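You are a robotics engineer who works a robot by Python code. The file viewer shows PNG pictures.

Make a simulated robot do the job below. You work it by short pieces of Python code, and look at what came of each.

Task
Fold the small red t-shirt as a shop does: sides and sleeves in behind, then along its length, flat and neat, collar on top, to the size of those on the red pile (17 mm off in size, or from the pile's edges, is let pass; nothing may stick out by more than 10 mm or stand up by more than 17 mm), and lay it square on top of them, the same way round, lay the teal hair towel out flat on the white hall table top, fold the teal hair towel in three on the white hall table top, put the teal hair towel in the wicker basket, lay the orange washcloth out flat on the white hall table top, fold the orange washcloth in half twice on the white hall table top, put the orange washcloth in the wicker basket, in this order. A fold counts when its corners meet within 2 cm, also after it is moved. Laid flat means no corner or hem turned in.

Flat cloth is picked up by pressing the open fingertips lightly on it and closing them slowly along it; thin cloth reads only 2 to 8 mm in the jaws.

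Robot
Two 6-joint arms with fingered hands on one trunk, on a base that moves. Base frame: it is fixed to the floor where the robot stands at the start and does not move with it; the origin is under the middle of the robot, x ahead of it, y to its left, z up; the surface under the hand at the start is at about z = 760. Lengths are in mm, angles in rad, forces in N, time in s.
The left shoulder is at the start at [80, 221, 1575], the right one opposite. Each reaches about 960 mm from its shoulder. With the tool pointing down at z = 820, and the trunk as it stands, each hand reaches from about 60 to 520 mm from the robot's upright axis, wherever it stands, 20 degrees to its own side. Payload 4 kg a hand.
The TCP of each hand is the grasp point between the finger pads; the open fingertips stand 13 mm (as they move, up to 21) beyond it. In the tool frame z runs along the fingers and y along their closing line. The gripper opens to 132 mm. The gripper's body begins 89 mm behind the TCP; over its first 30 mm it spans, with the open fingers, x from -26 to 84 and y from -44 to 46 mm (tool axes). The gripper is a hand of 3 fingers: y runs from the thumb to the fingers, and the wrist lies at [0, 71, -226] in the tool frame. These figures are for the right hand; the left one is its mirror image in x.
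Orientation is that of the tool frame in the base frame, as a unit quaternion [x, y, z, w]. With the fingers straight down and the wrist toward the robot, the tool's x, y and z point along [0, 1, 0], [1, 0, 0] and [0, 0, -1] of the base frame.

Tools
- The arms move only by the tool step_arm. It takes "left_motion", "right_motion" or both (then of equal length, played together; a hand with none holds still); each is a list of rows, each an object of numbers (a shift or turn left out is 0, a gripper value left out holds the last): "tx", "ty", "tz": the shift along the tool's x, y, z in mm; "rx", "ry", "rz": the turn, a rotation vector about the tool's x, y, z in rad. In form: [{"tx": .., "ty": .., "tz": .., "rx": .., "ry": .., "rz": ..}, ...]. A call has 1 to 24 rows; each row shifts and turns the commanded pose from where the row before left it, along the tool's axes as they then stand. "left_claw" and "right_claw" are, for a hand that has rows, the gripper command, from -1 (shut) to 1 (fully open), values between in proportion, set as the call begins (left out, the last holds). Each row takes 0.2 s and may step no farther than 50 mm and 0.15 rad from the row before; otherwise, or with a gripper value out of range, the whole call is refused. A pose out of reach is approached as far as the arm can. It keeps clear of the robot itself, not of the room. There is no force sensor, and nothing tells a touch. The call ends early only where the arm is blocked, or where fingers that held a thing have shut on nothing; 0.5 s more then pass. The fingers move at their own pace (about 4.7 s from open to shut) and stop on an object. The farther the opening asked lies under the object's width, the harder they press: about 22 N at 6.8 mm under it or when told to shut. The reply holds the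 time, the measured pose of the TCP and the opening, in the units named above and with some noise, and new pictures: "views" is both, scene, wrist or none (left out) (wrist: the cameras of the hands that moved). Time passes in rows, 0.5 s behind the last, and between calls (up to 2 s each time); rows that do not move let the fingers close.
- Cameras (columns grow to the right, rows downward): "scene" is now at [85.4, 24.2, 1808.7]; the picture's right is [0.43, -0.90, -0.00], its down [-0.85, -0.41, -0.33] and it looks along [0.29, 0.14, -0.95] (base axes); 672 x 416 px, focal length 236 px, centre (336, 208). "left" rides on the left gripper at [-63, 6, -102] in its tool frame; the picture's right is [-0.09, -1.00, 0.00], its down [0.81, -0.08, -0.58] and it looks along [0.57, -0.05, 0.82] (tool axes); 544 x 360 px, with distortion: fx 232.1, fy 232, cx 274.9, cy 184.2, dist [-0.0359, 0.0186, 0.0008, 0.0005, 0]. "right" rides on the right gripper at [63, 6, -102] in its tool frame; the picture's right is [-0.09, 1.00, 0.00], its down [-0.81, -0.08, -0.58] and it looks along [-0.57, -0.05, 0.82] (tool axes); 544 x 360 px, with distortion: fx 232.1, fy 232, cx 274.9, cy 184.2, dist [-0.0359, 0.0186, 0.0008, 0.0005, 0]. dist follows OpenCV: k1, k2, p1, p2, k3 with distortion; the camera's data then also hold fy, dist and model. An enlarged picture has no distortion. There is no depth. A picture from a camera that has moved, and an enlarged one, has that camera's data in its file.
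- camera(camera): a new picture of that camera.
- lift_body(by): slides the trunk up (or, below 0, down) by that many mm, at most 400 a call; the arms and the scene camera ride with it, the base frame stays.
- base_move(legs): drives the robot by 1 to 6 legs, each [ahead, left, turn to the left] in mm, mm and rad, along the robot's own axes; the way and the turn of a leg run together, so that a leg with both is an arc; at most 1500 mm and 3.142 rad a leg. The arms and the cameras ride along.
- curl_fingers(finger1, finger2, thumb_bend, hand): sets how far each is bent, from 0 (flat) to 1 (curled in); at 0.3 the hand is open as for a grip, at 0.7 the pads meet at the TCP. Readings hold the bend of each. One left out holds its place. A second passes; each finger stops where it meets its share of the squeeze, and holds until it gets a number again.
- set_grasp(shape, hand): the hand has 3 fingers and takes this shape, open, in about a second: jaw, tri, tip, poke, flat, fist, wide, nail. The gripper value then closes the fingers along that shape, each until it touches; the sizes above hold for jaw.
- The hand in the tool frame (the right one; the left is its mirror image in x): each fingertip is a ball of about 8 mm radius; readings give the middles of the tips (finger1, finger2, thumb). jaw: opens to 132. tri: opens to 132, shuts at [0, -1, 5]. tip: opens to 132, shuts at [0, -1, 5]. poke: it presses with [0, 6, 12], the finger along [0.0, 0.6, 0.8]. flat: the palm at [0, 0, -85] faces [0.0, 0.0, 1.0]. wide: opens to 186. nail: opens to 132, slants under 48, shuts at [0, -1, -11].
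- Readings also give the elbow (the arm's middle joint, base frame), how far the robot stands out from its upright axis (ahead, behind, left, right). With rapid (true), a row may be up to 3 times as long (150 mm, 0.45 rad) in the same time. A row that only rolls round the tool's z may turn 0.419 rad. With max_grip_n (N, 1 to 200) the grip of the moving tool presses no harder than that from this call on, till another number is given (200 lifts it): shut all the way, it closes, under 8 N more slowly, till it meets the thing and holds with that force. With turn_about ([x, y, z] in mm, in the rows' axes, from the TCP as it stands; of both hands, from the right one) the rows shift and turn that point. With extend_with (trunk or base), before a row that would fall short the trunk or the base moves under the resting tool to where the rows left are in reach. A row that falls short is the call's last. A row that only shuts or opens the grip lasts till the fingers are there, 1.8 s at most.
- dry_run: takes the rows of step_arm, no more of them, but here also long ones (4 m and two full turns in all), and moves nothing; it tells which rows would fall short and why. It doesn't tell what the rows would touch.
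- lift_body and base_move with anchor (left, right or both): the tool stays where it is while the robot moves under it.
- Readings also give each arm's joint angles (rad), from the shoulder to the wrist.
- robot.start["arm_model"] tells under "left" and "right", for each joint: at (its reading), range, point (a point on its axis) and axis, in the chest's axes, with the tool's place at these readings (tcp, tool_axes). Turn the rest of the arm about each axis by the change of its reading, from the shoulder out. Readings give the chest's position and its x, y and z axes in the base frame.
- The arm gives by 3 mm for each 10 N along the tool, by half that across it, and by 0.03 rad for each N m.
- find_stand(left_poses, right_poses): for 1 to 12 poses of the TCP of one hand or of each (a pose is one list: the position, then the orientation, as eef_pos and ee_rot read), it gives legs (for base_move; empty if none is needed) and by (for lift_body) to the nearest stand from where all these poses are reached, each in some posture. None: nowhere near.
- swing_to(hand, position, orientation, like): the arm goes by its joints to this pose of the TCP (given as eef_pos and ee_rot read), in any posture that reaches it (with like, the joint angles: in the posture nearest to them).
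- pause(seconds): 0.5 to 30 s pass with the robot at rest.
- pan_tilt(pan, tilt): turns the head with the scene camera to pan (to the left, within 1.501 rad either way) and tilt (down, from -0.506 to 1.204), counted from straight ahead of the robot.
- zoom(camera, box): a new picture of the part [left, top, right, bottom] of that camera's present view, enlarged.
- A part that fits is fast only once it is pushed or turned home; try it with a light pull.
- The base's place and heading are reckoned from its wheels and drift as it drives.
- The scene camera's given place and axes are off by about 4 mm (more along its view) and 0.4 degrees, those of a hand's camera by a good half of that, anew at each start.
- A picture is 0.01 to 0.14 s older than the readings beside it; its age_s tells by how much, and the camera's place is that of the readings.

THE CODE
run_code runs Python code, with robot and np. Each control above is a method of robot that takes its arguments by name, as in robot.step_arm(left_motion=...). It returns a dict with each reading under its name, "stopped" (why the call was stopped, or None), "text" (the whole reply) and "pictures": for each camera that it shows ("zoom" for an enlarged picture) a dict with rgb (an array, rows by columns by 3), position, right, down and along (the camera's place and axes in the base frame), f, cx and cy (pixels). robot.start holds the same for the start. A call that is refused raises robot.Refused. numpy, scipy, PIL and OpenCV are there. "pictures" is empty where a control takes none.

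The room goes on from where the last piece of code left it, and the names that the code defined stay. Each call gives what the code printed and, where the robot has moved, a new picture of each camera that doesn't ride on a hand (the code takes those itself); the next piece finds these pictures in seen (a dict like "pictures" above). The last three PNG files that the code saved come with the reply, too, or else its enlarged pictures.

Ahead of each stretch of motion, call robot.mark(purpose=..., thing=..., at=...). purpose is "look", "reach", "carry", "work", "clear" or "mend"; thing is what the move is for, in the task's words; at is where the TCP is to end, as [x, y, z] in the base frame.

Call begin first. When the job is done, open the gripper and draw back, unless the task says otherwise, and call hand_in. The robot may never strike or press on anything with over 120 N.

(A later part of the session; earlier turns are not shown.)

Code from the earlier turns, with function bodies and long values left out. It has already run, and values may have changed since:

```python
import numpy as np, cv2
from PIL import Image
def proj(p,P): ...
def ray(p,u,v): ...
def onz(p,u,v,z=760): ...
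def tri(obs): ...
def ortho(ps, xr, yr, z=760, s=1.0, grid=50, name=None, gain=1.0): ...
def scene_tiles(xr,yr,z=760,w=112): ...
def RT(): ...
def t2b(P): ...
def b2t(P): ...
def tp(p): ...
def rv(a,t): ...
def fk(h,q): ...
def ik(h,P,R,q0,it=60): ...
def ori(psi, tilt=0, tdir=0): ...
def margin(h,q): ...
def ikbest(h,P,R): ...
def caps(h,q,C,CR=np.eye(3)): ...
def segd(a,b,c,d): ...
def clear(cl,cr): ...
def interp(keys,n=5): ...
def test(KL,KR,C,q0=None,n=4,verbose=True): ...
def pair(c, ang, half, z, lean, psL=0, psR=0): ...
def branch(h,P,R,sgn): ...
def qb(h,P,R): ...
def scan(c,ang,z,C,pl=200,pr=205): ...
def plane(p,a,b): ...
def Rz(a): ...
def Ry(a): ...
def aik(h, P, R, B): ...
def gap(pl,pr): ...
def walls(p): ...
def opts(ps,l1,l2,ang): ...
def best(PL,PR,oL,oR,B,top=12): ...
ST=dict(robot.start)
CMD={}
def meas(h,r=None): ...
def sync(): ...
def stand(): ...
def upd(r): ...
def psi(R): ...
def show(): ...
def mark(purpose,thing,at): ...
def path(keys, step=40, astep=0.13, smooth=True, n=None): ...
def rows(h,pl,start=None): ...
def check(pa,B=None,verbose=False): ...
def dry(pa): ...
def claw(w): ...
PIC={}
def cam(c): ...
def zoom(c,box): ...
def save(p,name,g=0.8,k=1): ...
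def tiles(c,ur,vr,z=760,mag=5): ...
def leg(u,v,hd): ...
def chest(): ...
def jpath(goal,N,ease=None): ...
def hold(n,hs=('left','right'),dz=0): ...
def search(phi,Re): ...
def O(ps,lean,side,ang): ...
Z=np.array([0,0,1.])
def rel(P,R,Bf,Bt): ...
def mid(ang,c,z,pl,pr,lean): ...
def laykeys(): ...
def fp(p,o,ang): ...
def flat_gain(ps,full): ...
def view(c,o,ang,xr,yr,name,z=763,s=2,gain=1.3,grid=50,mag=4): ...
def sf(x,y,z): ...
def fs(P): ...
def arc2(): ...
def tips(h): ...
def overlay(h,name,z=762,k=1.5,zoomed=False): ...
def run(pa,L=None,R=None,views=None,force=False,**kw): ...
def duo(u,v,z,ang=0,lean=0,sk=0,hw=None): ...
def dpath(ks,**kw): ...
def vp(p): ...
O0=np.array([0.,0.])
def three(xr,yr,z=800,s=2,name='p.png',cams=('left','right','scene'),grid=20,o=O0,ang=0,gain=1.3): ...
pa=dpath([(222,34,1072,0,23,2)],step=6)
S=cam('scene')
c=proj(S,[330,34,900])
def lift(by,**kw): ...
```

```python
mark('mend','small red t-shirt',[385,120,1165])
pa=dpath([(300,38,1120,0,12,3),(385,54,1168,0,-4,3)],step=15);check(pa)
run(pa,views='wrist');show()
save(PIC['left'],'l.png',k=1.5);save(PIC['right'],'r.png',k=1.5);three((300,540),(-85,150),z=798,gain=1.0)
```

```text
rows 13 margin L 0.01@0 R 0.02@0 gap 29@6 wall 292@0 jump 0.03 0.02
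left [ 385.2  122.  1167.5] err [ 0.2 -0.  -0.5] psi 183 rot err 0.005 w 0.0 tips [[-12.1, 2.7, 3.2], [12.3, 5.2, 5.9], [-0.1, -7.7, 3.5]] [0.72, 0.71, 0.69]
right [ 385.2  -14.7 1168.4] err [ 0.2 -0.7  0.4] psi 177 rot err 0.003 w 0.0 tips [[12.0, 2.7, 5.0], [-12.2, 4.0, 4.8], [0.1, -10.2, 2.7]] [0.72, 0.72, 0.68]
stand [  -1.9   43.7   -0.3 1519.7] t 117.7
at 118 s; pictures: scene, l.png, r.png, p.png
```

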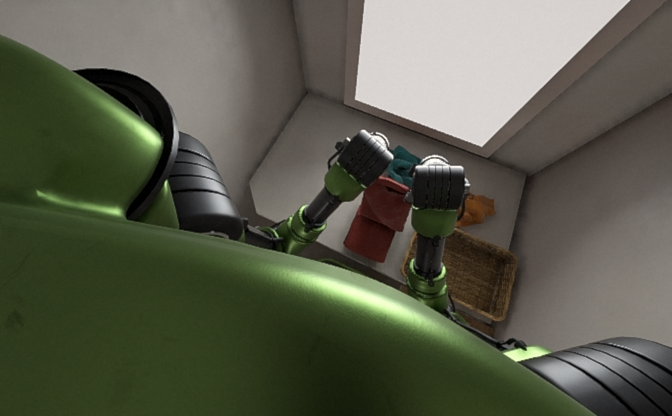

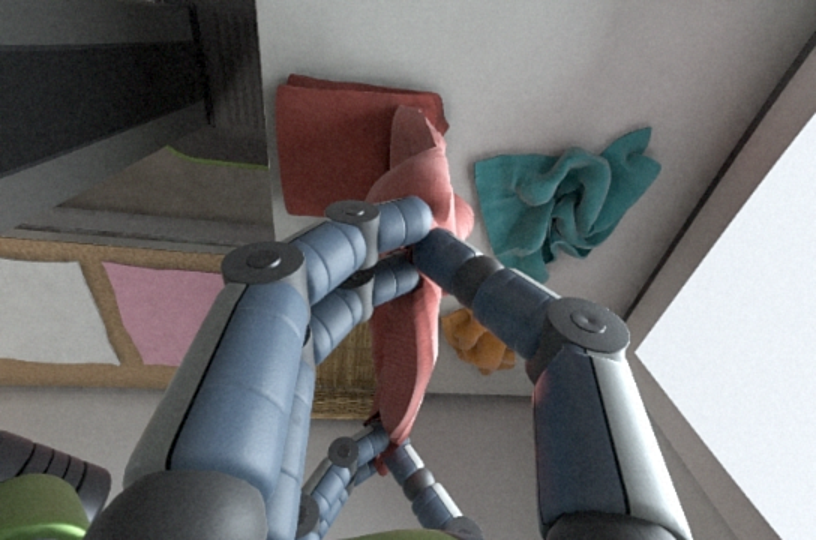

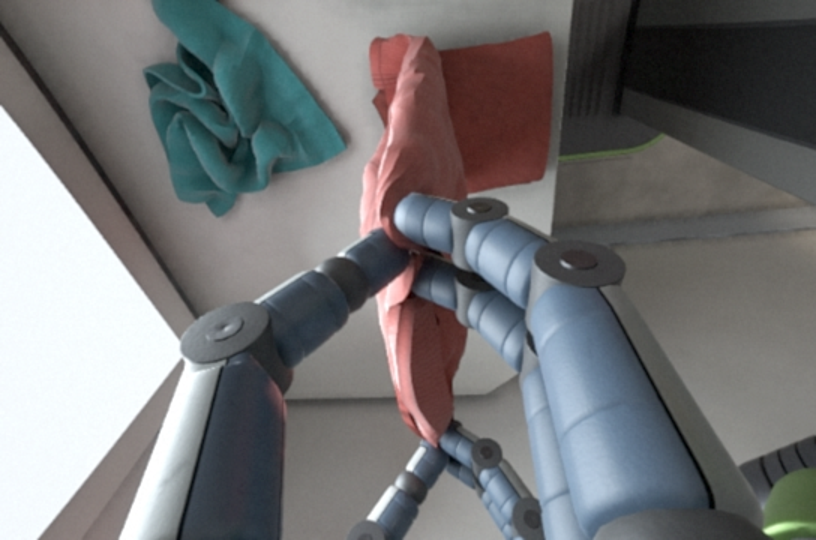

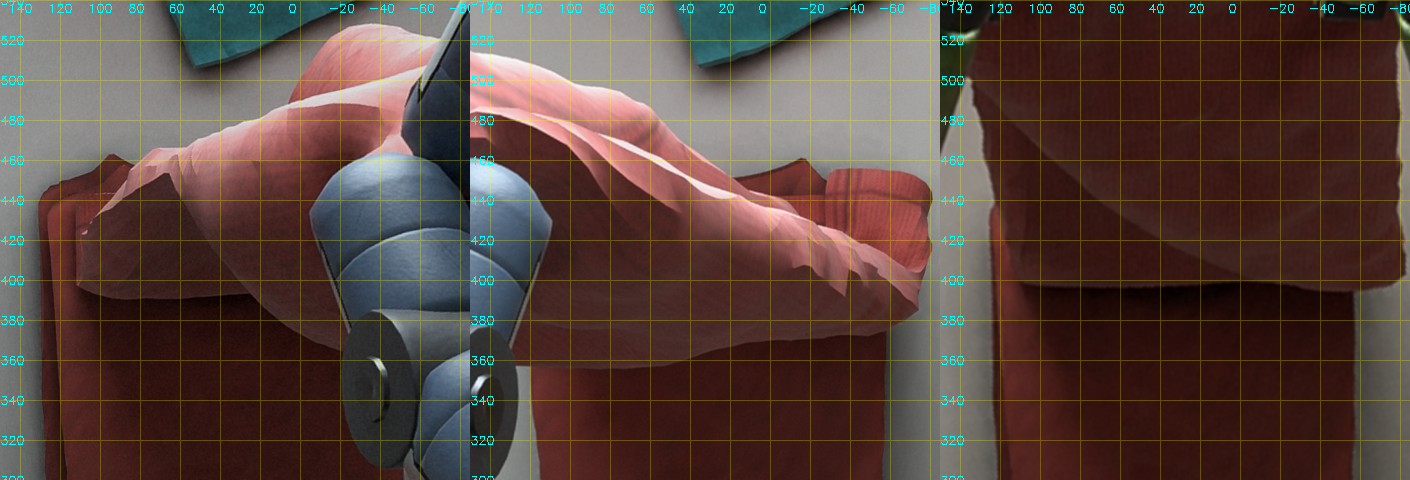

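```python
pa=dpath([(412,52,1195,0,-10,4),(425,49,1215,0,-14,4)],step=12);check(pa)
for h in pa: pa[h]+= [pa[h][-1]]*2
run(pa,views='wrist');show()
save(PIC['left'],'l.png',k=1.5);save(PIC['right'],'r.png',k=1.5);three((300,540),(-85,150),z=810,gain=1.3)
```

```text
rows 6 margin L 0.03@5 R 0.06@5 gap 26@3 wall 342@0 jump 0.02 0.01
left [ 424.5  117.1 1214.9] err [-0.5  0.1 -0.1] psi 184 rot err 0.009 w 0.0 tips [[-12.1, 2.7, 3.2], [12.3, 5.2, 5.9], [-0.1, -7.7, 3.5]] [0.72, 0.71, 0.69]
right [ 425.   -20.  1215.5] err [-0.  -1.   0.5] psi 176 rot err 0.001 w 0.0 tips [[11.8, 3.1, 3.7], [-12.2, 4.0, 4.8], [0.1, -10.2, 2.7]] [0.72, 0.72, 0.68]
stand [  -1.9   43.7   -0.3 1519.7] t 120.1
at 122 s; pictures: scene, l.png, r.png, p.png
```

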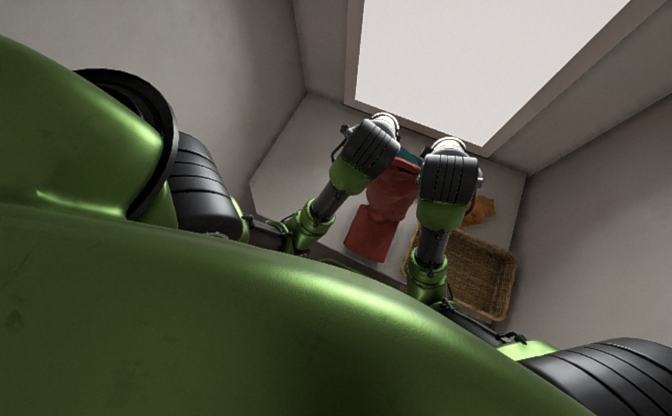

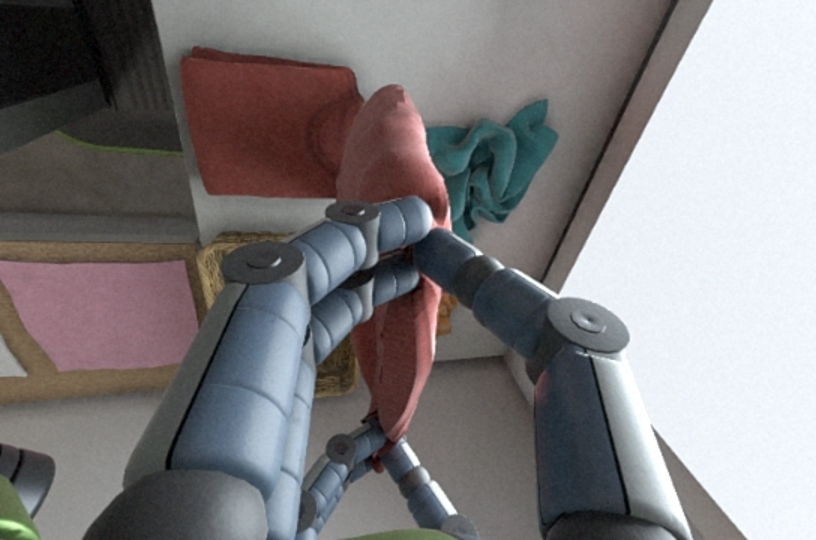

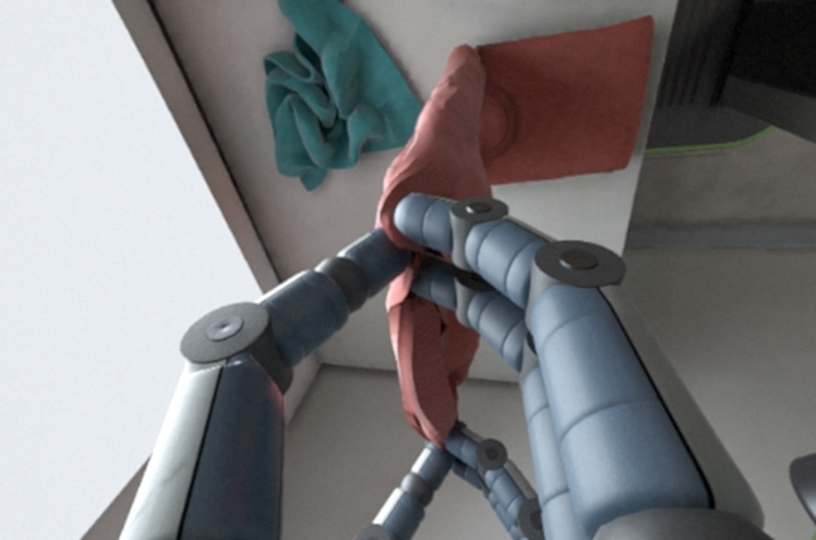

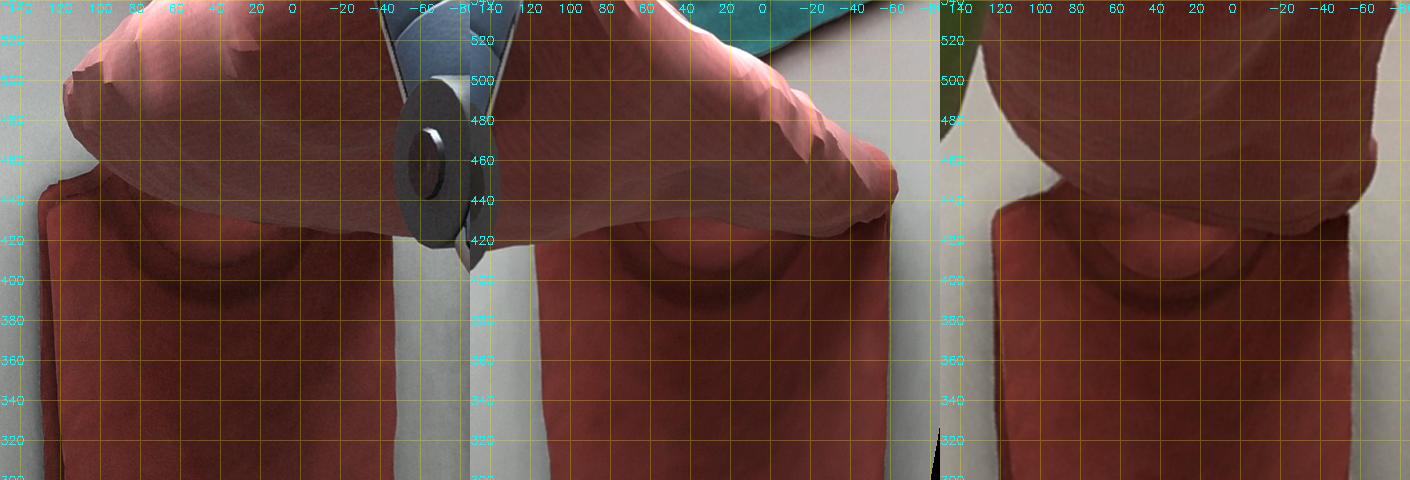

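```python
mark('carry','small red t-shirt',[275,110,1035])
pa=dpath([(440,53,1203,0,-14,4),(432,53,1188,0,-13,4),(395,52,1155,0,-6,3),(330,47,1093,0,5,2),(272,42,1035,0,14,2)],step=14);check(pa)
run(pa,views='wrist');show()
save(PIC['left'],'l.png',k=1.5);save(PIC['right'],'r.png',k=1.5);three((220,500),(-85,150),z=798,gain=1.0)
```

```text
rows 19 margin L 0.07@0 R 0.10@0 gap 26@1 wall 272@18 jump 0.03 0.03
left [ 272.   108.9 1034.4] err [-0.  -1.1 -0.6] psi 182 rot err 0.008 w 0.0 tips [[-12.1, 2.7, 3.2], [12.3, 5.2, 5.9], [-0.1, -7.7, 3.5]] [0.72, 0.71, 0.69]
right [ 272.1  -26.5 1036.3] err [ 0.1 -0.5  1.3] psi 178 rot err 0.003 w 0.0 tips [[12.3, 3.0, 4.9], [-12.2, 4.0, 4.8], [0.1, -10.2, 2.7]] [0.72, 0.72, 0.68]
stand [  -1.9   43.7   -0.3 1519.7] t 125.9
at 126 s; pictures: scene, l.png, r.png, p.png
```

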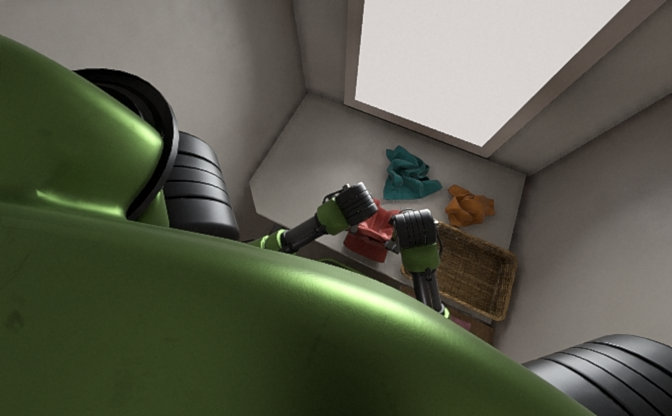

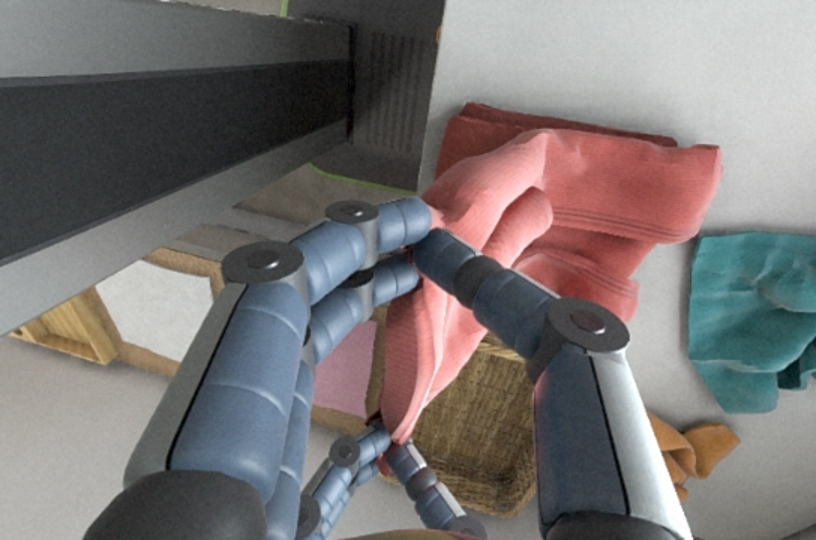

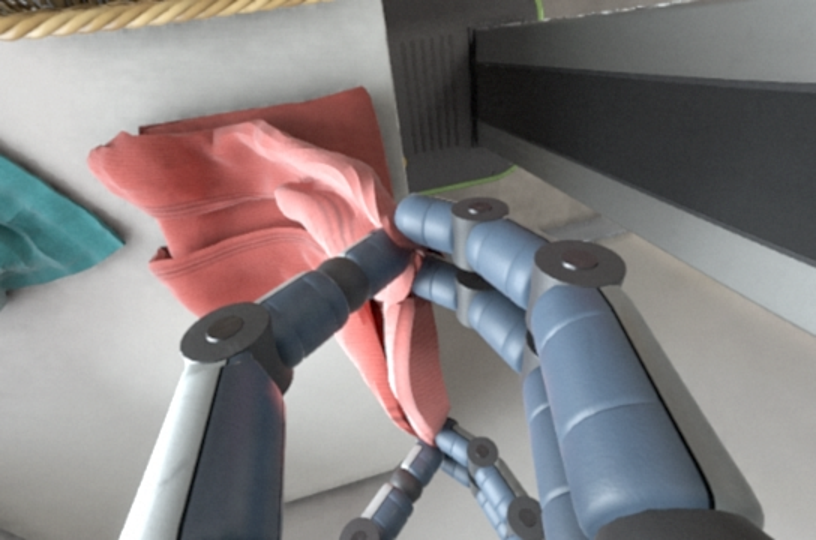

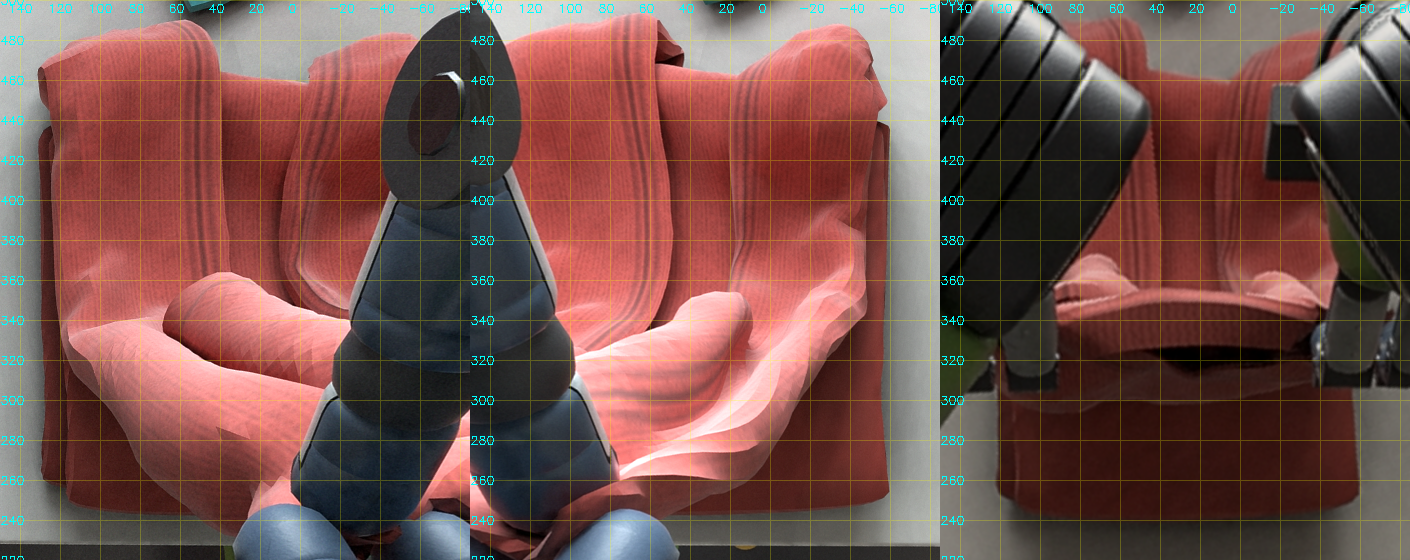

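```python
pa=dpath([(245,48,1065,0,18,2),(225,50,1088,0,22,2)],step=8);check(pa)
run(pa,views='wrist');show()
save(PIC['left'],'l.png',k=1.5);save(PIC['right'],'r.png',k=1.5);three((220,500),(-85,150),z=798,gain=1.0)
```

```text
rows 9 margin L 0.04@8 R 0.02@8 gap 31@3 wall 272@2 jump 0.04 0.04
left [ 224.5  116.8 1087.2] err [-0.5 -1.2 -0.8] psi 182 rot err 0.005 w 0.0 tips [[-12.1, 2.7, 3.2], [12.3, 5.2, 5.9], [-0.1, -7.7, 3.5]] [0.72, 0.71, 0.69]
right [ 224.9  -18.7 1089.2] err [-0.1 -0.7  1.2] psi 178 rot err 0.004 w 0.0 tips [[12.3, 3.0, 4.9], [-12.2, 4.0, 4.8], [0.1, -10.2, 2.7]] [0.72, 0.71, 0.68]
stand [  -1.9   43.7   -0.3 1519.7] t 128.8
at 129 s; pictures: scene, l.png, r.png, p.png
```

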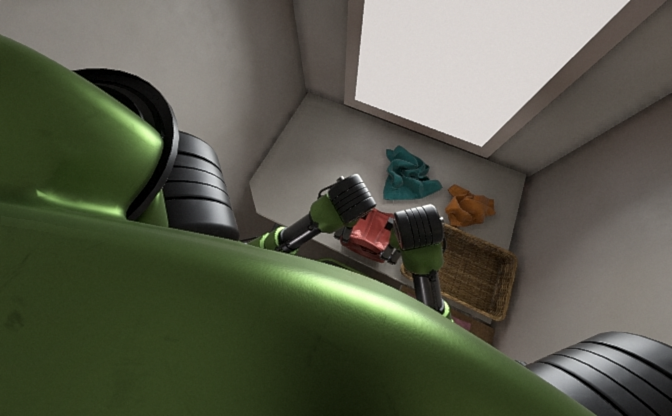

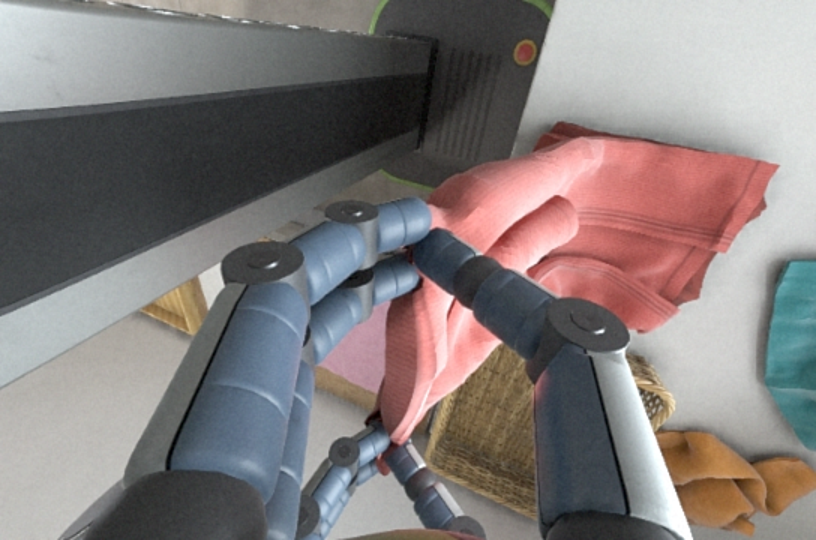

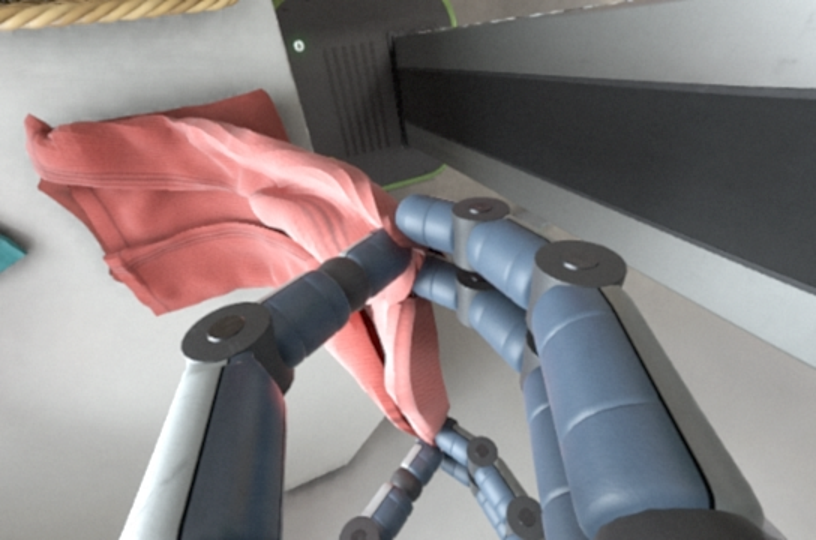

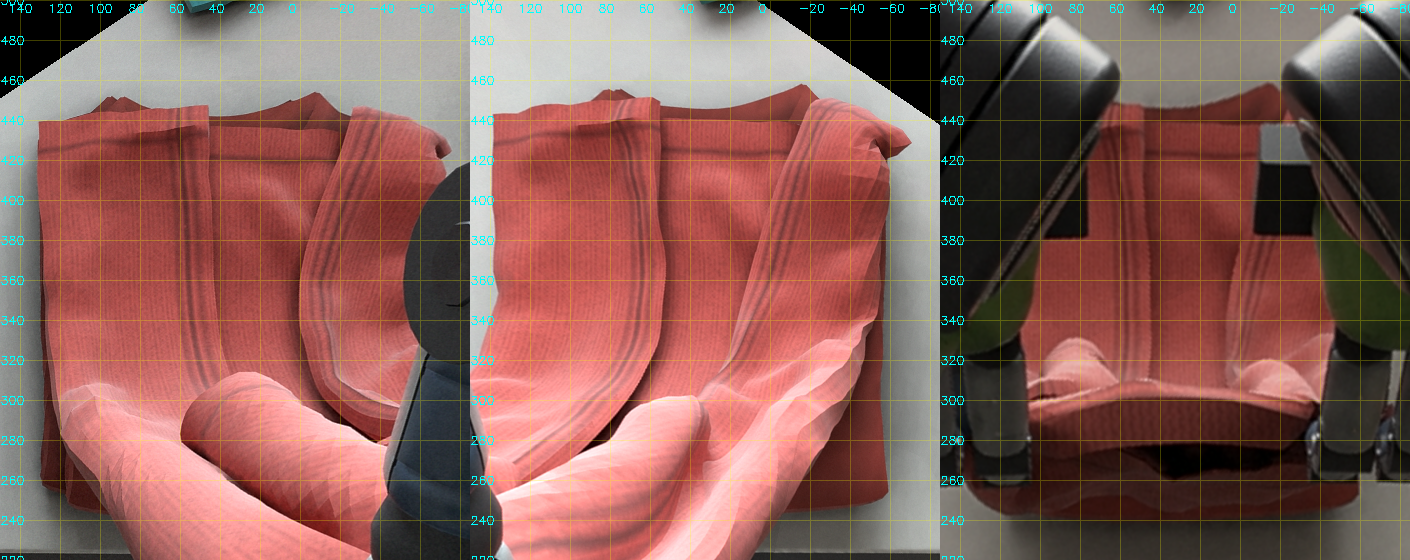

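```python
mark('work','small red t-shirt',[410,107,838])
pa=dpath([(230,47,1050,0,21,2),(240,43,1008,0,22,2),(270,41,975,0,25,2),(340,40,910,0,31,2),(408,39,842,0,38,2)],step=15);check(pa)
run(pa,views='wrist');show()
save(PIC['left'],'l.png',k=1.5);save(PIC['right'],'r.png',k=1.5);three((220,500),(-85,150),z=810,gain=1.2)
```

```text
rows 22 margin L 0.09@0 R 0.08@0 gap 31@2 wall 264@3 jump 0.10 0.10
left [409.2 105.4 842.2] err [ 1.2 -1.6  0.2] psi 182 rot err 0.008 w 0.0 tips [[-12.1, 2.7, 3.2], [12.3, 5.2, 5.9], [-0.1, -7.7, 3.5]] [0.72, 0.71, 0.69]
right [407.8 -29.9 843. ] err [-0.2 -0.9  1. ] psi 177 rot err 0.001 w 0.0 tips [[12.3, 3.0, 4.9], [-12.2, 4.0, 4.8], [0.0, -8.8, 2.9]] [0.72, 0.71, 0.69]
stand [  -1.9   43.7   -0.3 1519.7] t 134.4
at 137 s; pictures: scene, l.png, r.png, p.png
```

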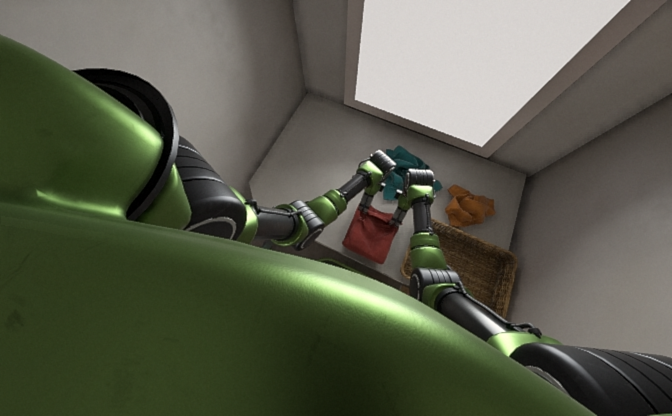

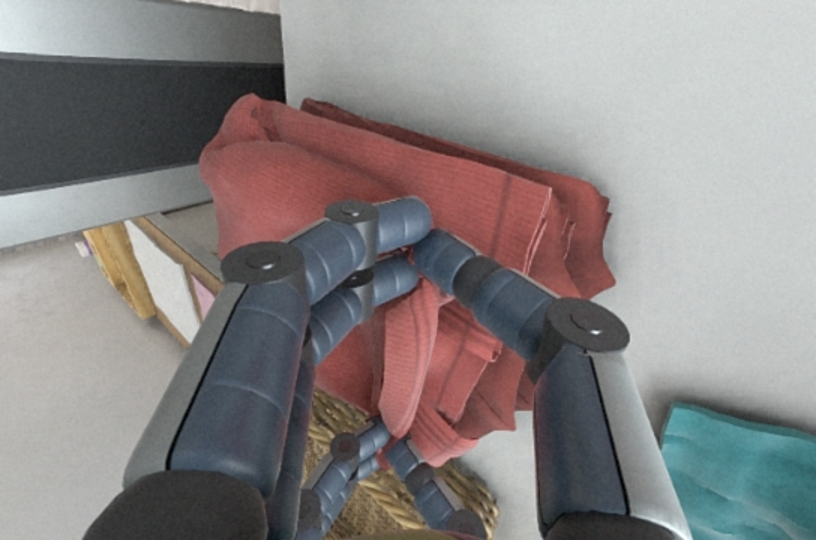

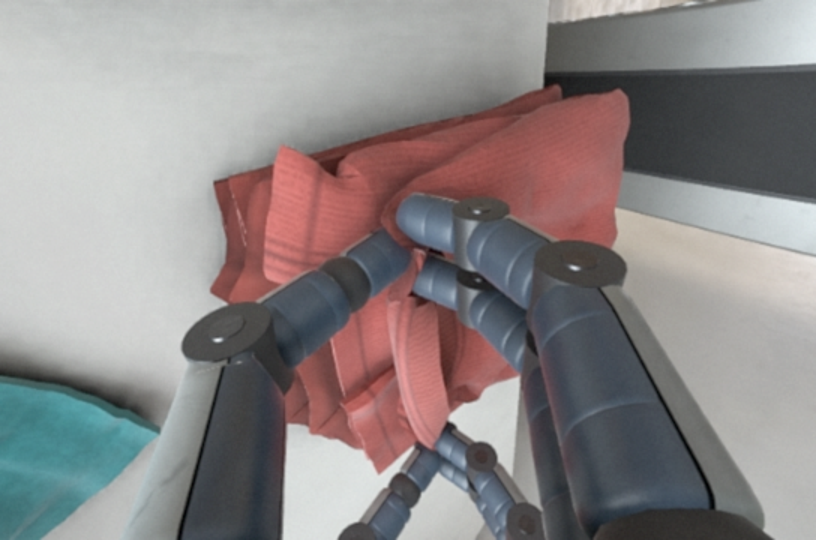

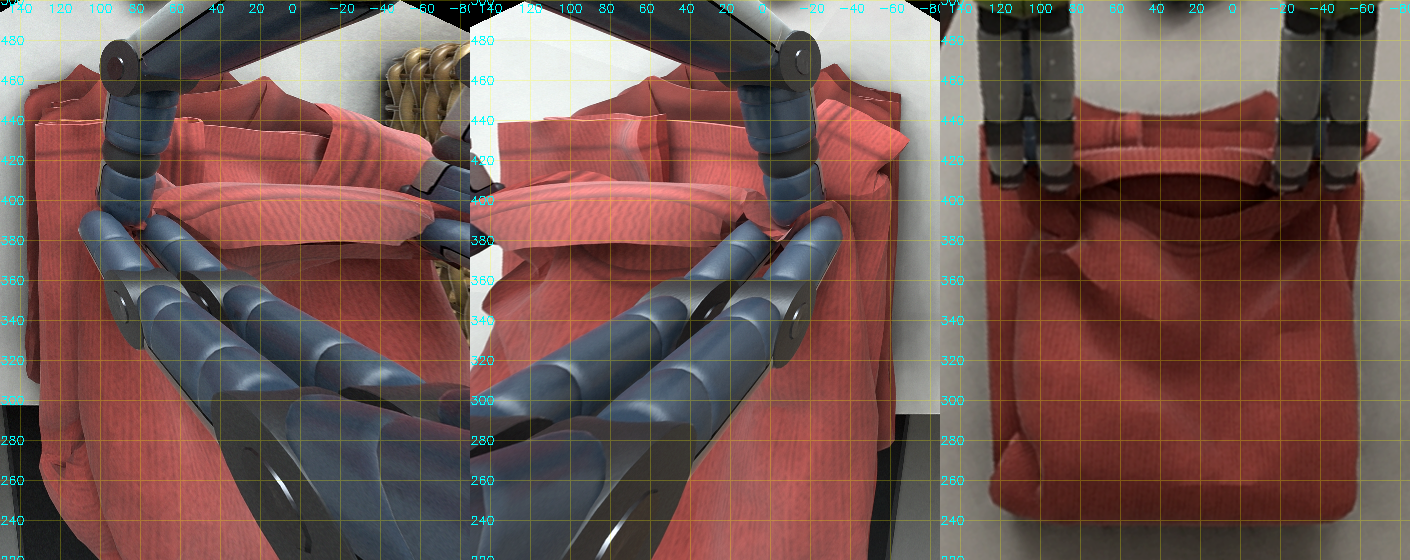

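```python
show()
view('scene',O0,0,(215,490),(-90,155),'s.png',z=815,s=3.6,grid=20,gain=1.7,mag=6)
save(zoom('left',[110,40,430,300]),'l.png',k=2,g=0.9);save(zoom('right',[120,40,440,320]),'r.png',k=2,g=0.9)
```

```text
left [409.2 105.4 842.2] err [ 1.2 -1.6  0.2] psi 182 rot err 0.008 w 0.0 tips [[-12.1, 2.7, 3.2], [12.3, 5.2, 5.9], [-0.1, -7.7, 3.5]] [0.72, 0.71, 0.69]
right [407.8 -29.9 843. ] err [-0.2 -0.9  1. ] psi 177 rot err 0.001 w 0.0 tips [[12.3, 3.0, 4.9], [-12.2, 4.0, 4.8], [0.0, -8.8, 2.9]] [0.72, 0.71, 0.69]
stand [  -1.9   43.7   -0.3 1519.7] t 134.4
at 137 s; pictures: s.png, l.png, r.png
```

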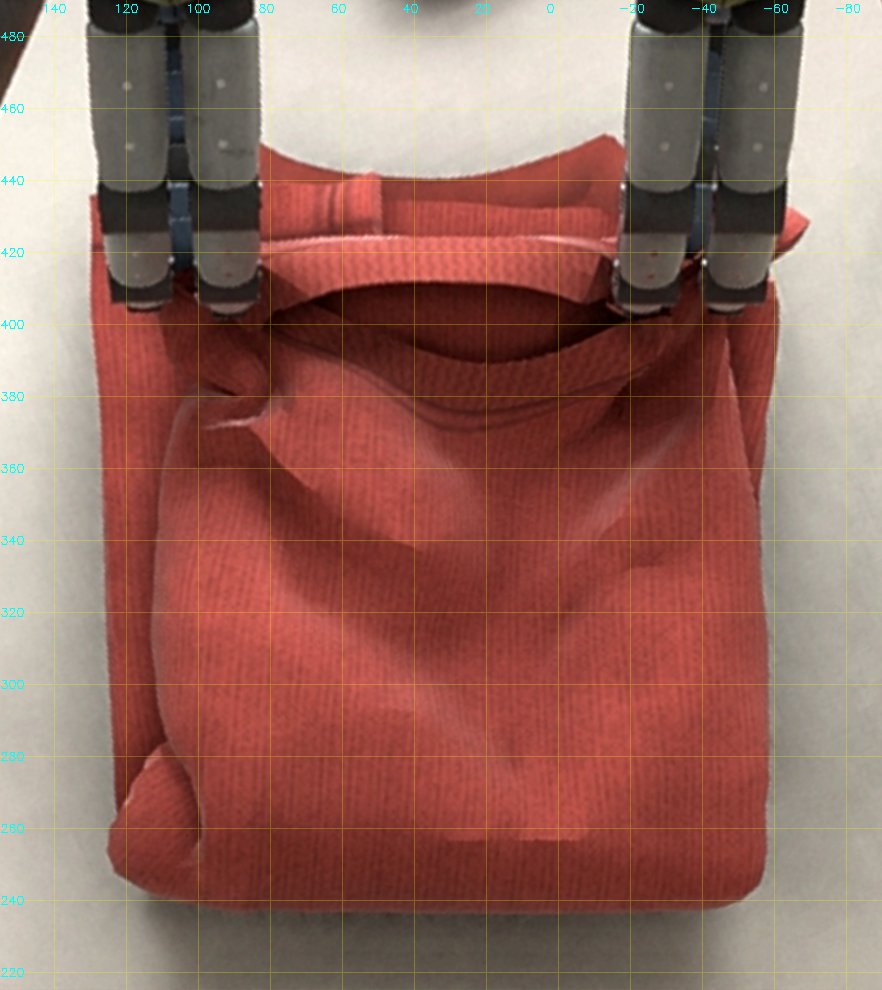

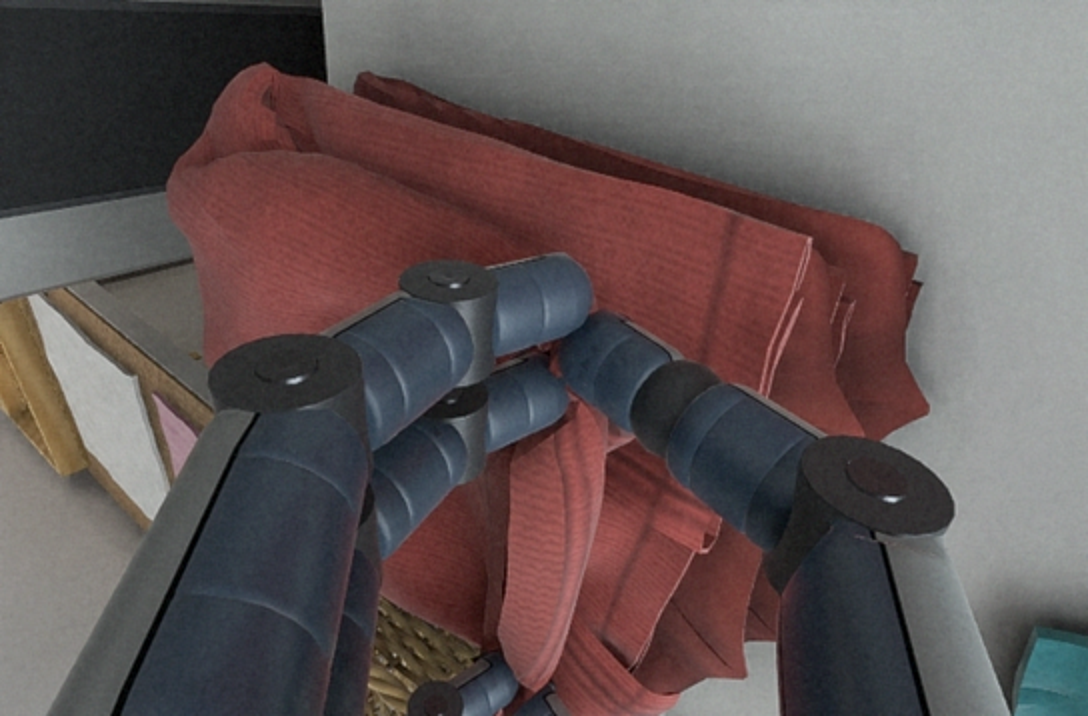

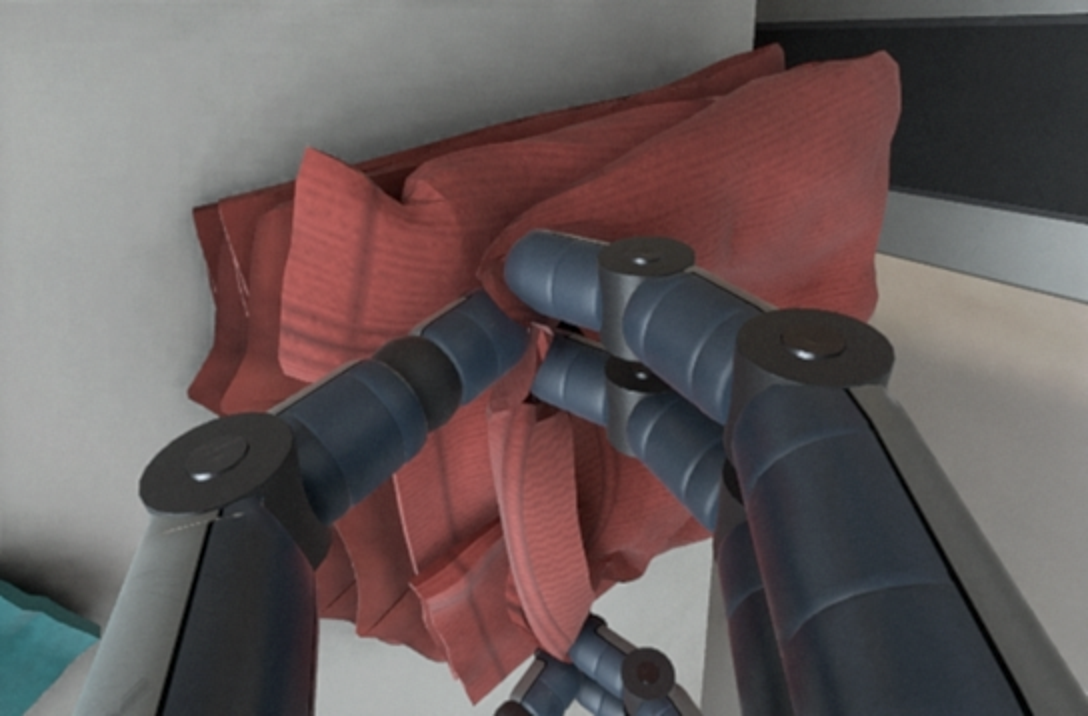

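```python
lift(-30,anchor='both');sync()
pa=dpath([(425,43,835,0,42,2,69),(438,46,828,0,45,2,70)],step=7);check(pa)
run(pa,views='wrist');show()
view('scene',O0,0,(215,490),(-90,155),'s.png',z=815,s=3.6,grid=20,gain=1.7,mag=6)
save(PIC['left'],'l.png',k=1.7);save(PIC['right'],'r.png',k=1.7)
```

```text
rows 5 margin L 0.19@4 R 0.21@4 gap 32@0 wall 307@4 jump 0.08 0.08
left [438.1 116.  828.4] err [ 0.1 -0.   0.4] psi 183 rot err 0.001 w 0.0 tips [[-12.1, 2.7, 3.2], [12.3, 5.2, 5.9], [-0.1, -7.7, 3.5]] [0.72, 0.71, 0.69]
right [437.4 -23.8 827.3] err [-0.6  0.2 -0.7] psi 177 rot err 0.003 w 0.0 tips [[12.3, 3.0, 4.9], [-12.2, 4.0, 4.8], [0.0, -8.8, 2.9]] [0.72, 0.71, 0.69]
stand [  -1.9   43.7   -0.3 1492.3] t 140.0
at 141 s; pictures: scene, s.png, l.png, r.png
```

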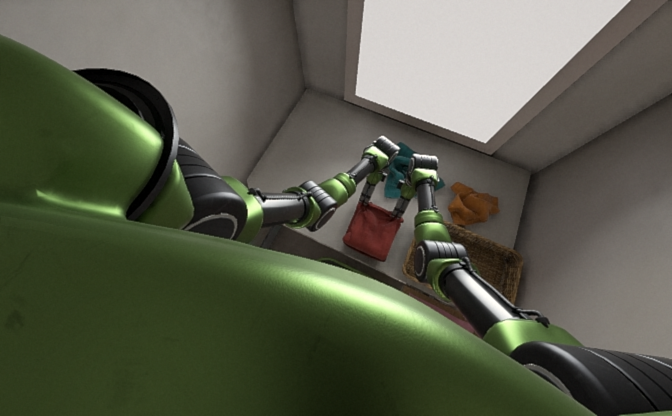

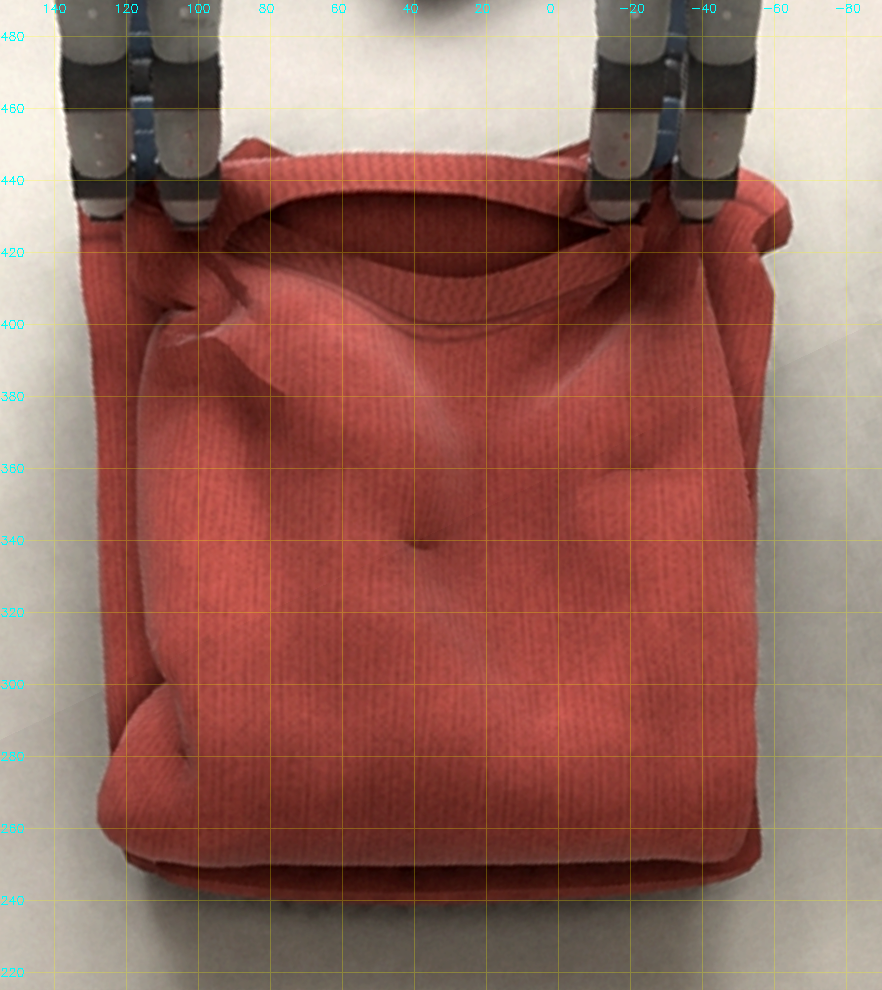

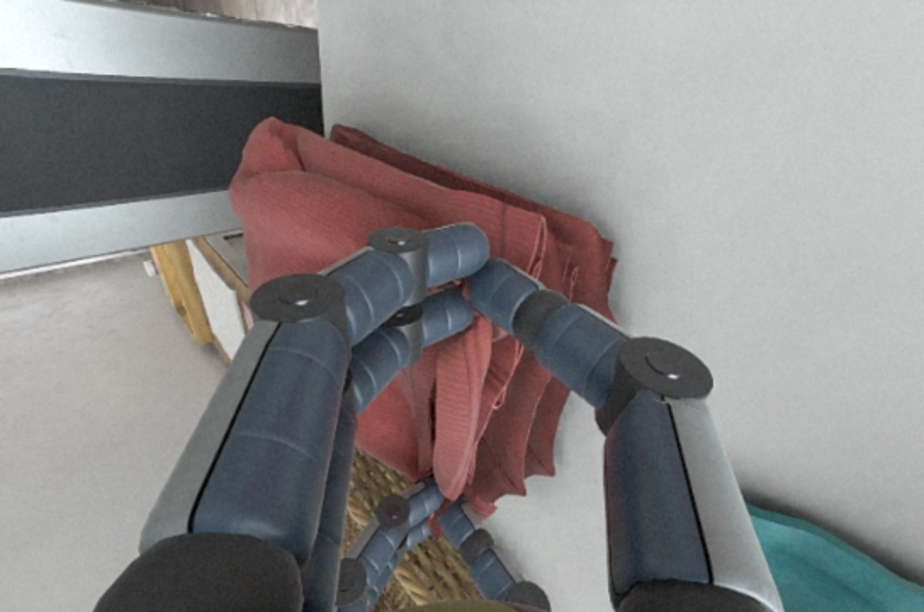

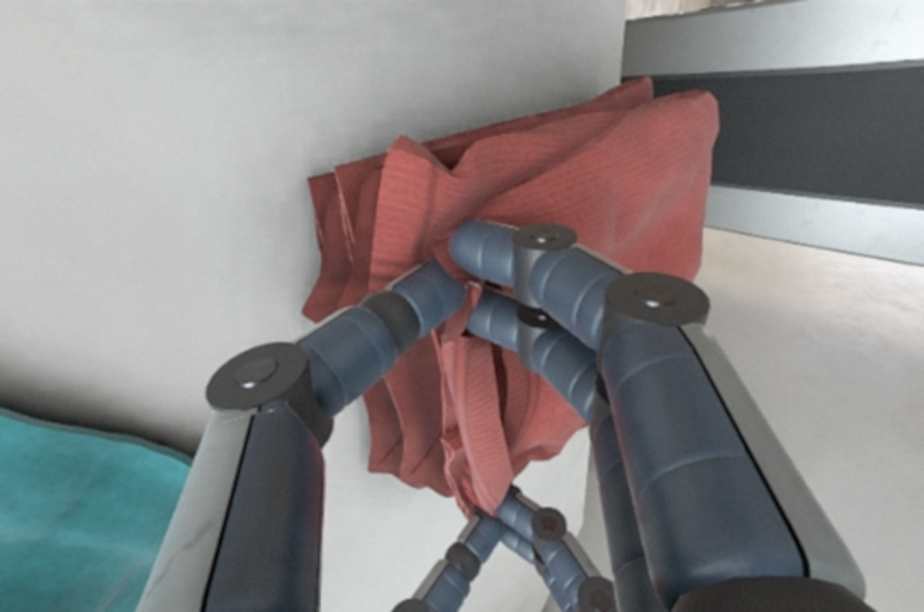

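```python
mark('clear','small red t-shirt',[490,130,900])
pa=dpath([(442,46,834,0,45,2,70)],n=5);run(pa,L=32,R=32,views='wrist');save(PIC['left'],'l0.png',k=1.5)
pa=dpath([(462,46,852,0,42,2,72),(480,42,900,0,25,2,100)],step=16);check(pa);run(pa,views='wrist');show()
view('scene',O0,0,(215,490),(-90,155),'s.png',z=815,s=3.6,grid=20,gain=1.7,mag=6)
save(PIC['left'],'l.png',k=1.7);save(PIC['right'],'r.png',k=1.7)
```

```text
rows 6 margin L 0.17@5 R 0.17@5 gap 36@0 wall 296@1 jump 0.12 0.12
left [479.3 141.9 900.3] err [-0.7 -0.1  0.3] psi 182 rot err 0.005 w 33.6 tips [[-10.9, 23.9, 4.8], [11.9, 24.1, 4.8], [0.7, -26.1, 4.3]] [0.6, 0.6, 0.6]
right [479.6 -58.2 899.8] err [-0.4 -0.2 -0.2] psi 178 rot err 0.002 w 31.9 tips [[12.1, 24.7, 6.5], [-12.4, 24.5, 4.7], [-0.2, -25.8, 4.0]] [0.6, 0.6, 0.6]
stand [  -1.9   43.7   -0.3 1492.3] t 144.6
at 145 s; pictures: scene, s.png, l.png, r.png
```

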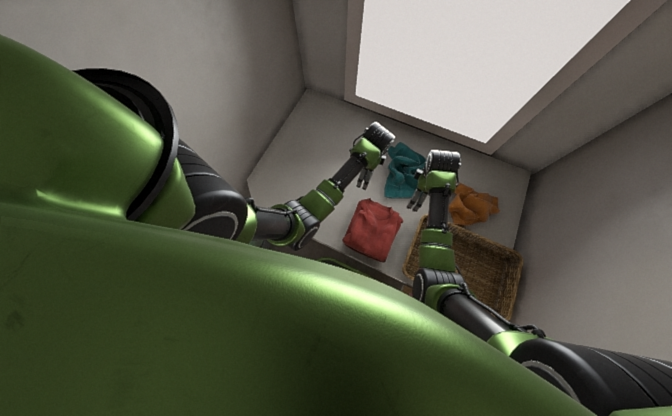

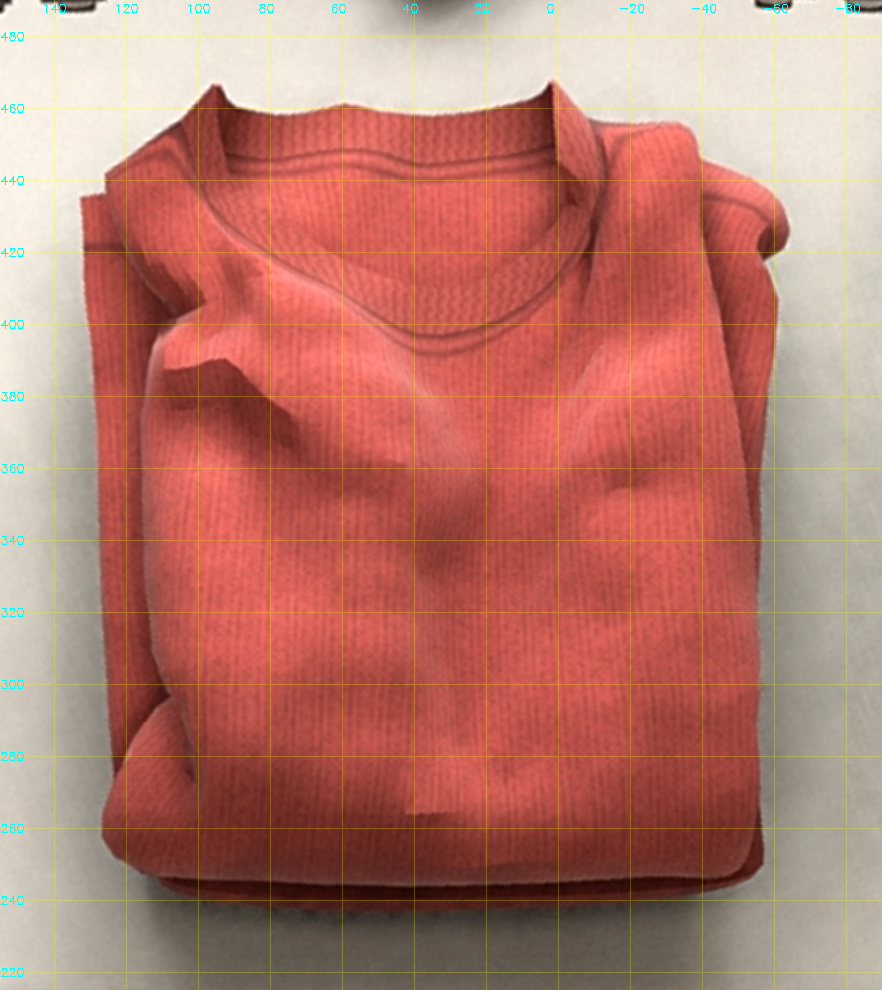

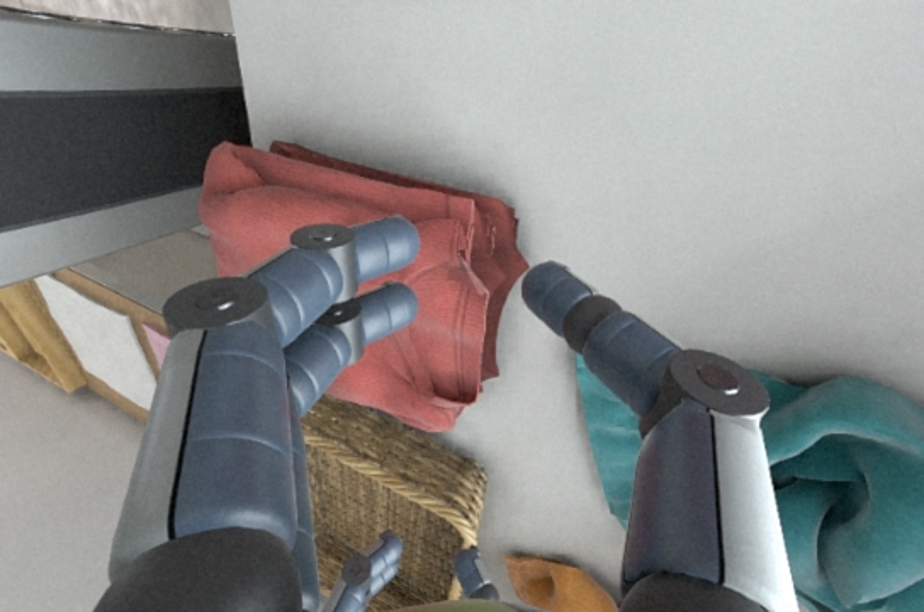

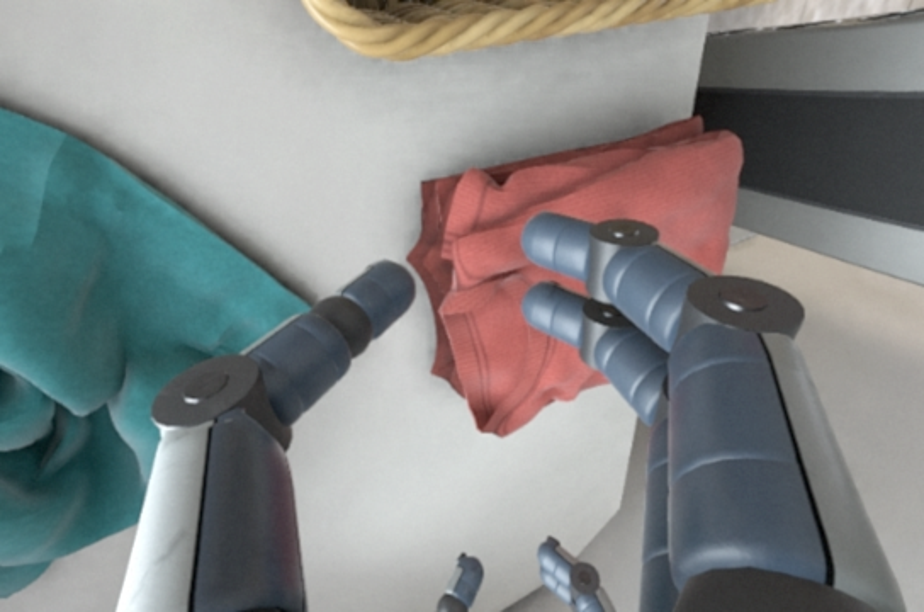

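```python
TS={c:flat_gain(tiles(c,(230,480),(-80,145),815,5),cam(c)) for c in('left','right','scene')}
ims=[ortho(TS[c],(225,485),(-80,150),z=818,s=2,grid=20,gain=1.3,name='t.bmp') is None or np.array(Image.open('t.bmp')) for c in TS]
Image.fromarray(np.concatenate(ims,1)).save('p.png')
save(zoom('left',[105,70,325,265]),'l.png',k=2.2,g=1.0);save(zoom('right',[225,60,445,265]),'r.png',k=2.2,g=1.0)
```

```text
at 145 s; pictures: p.png, l.png, r.png
```

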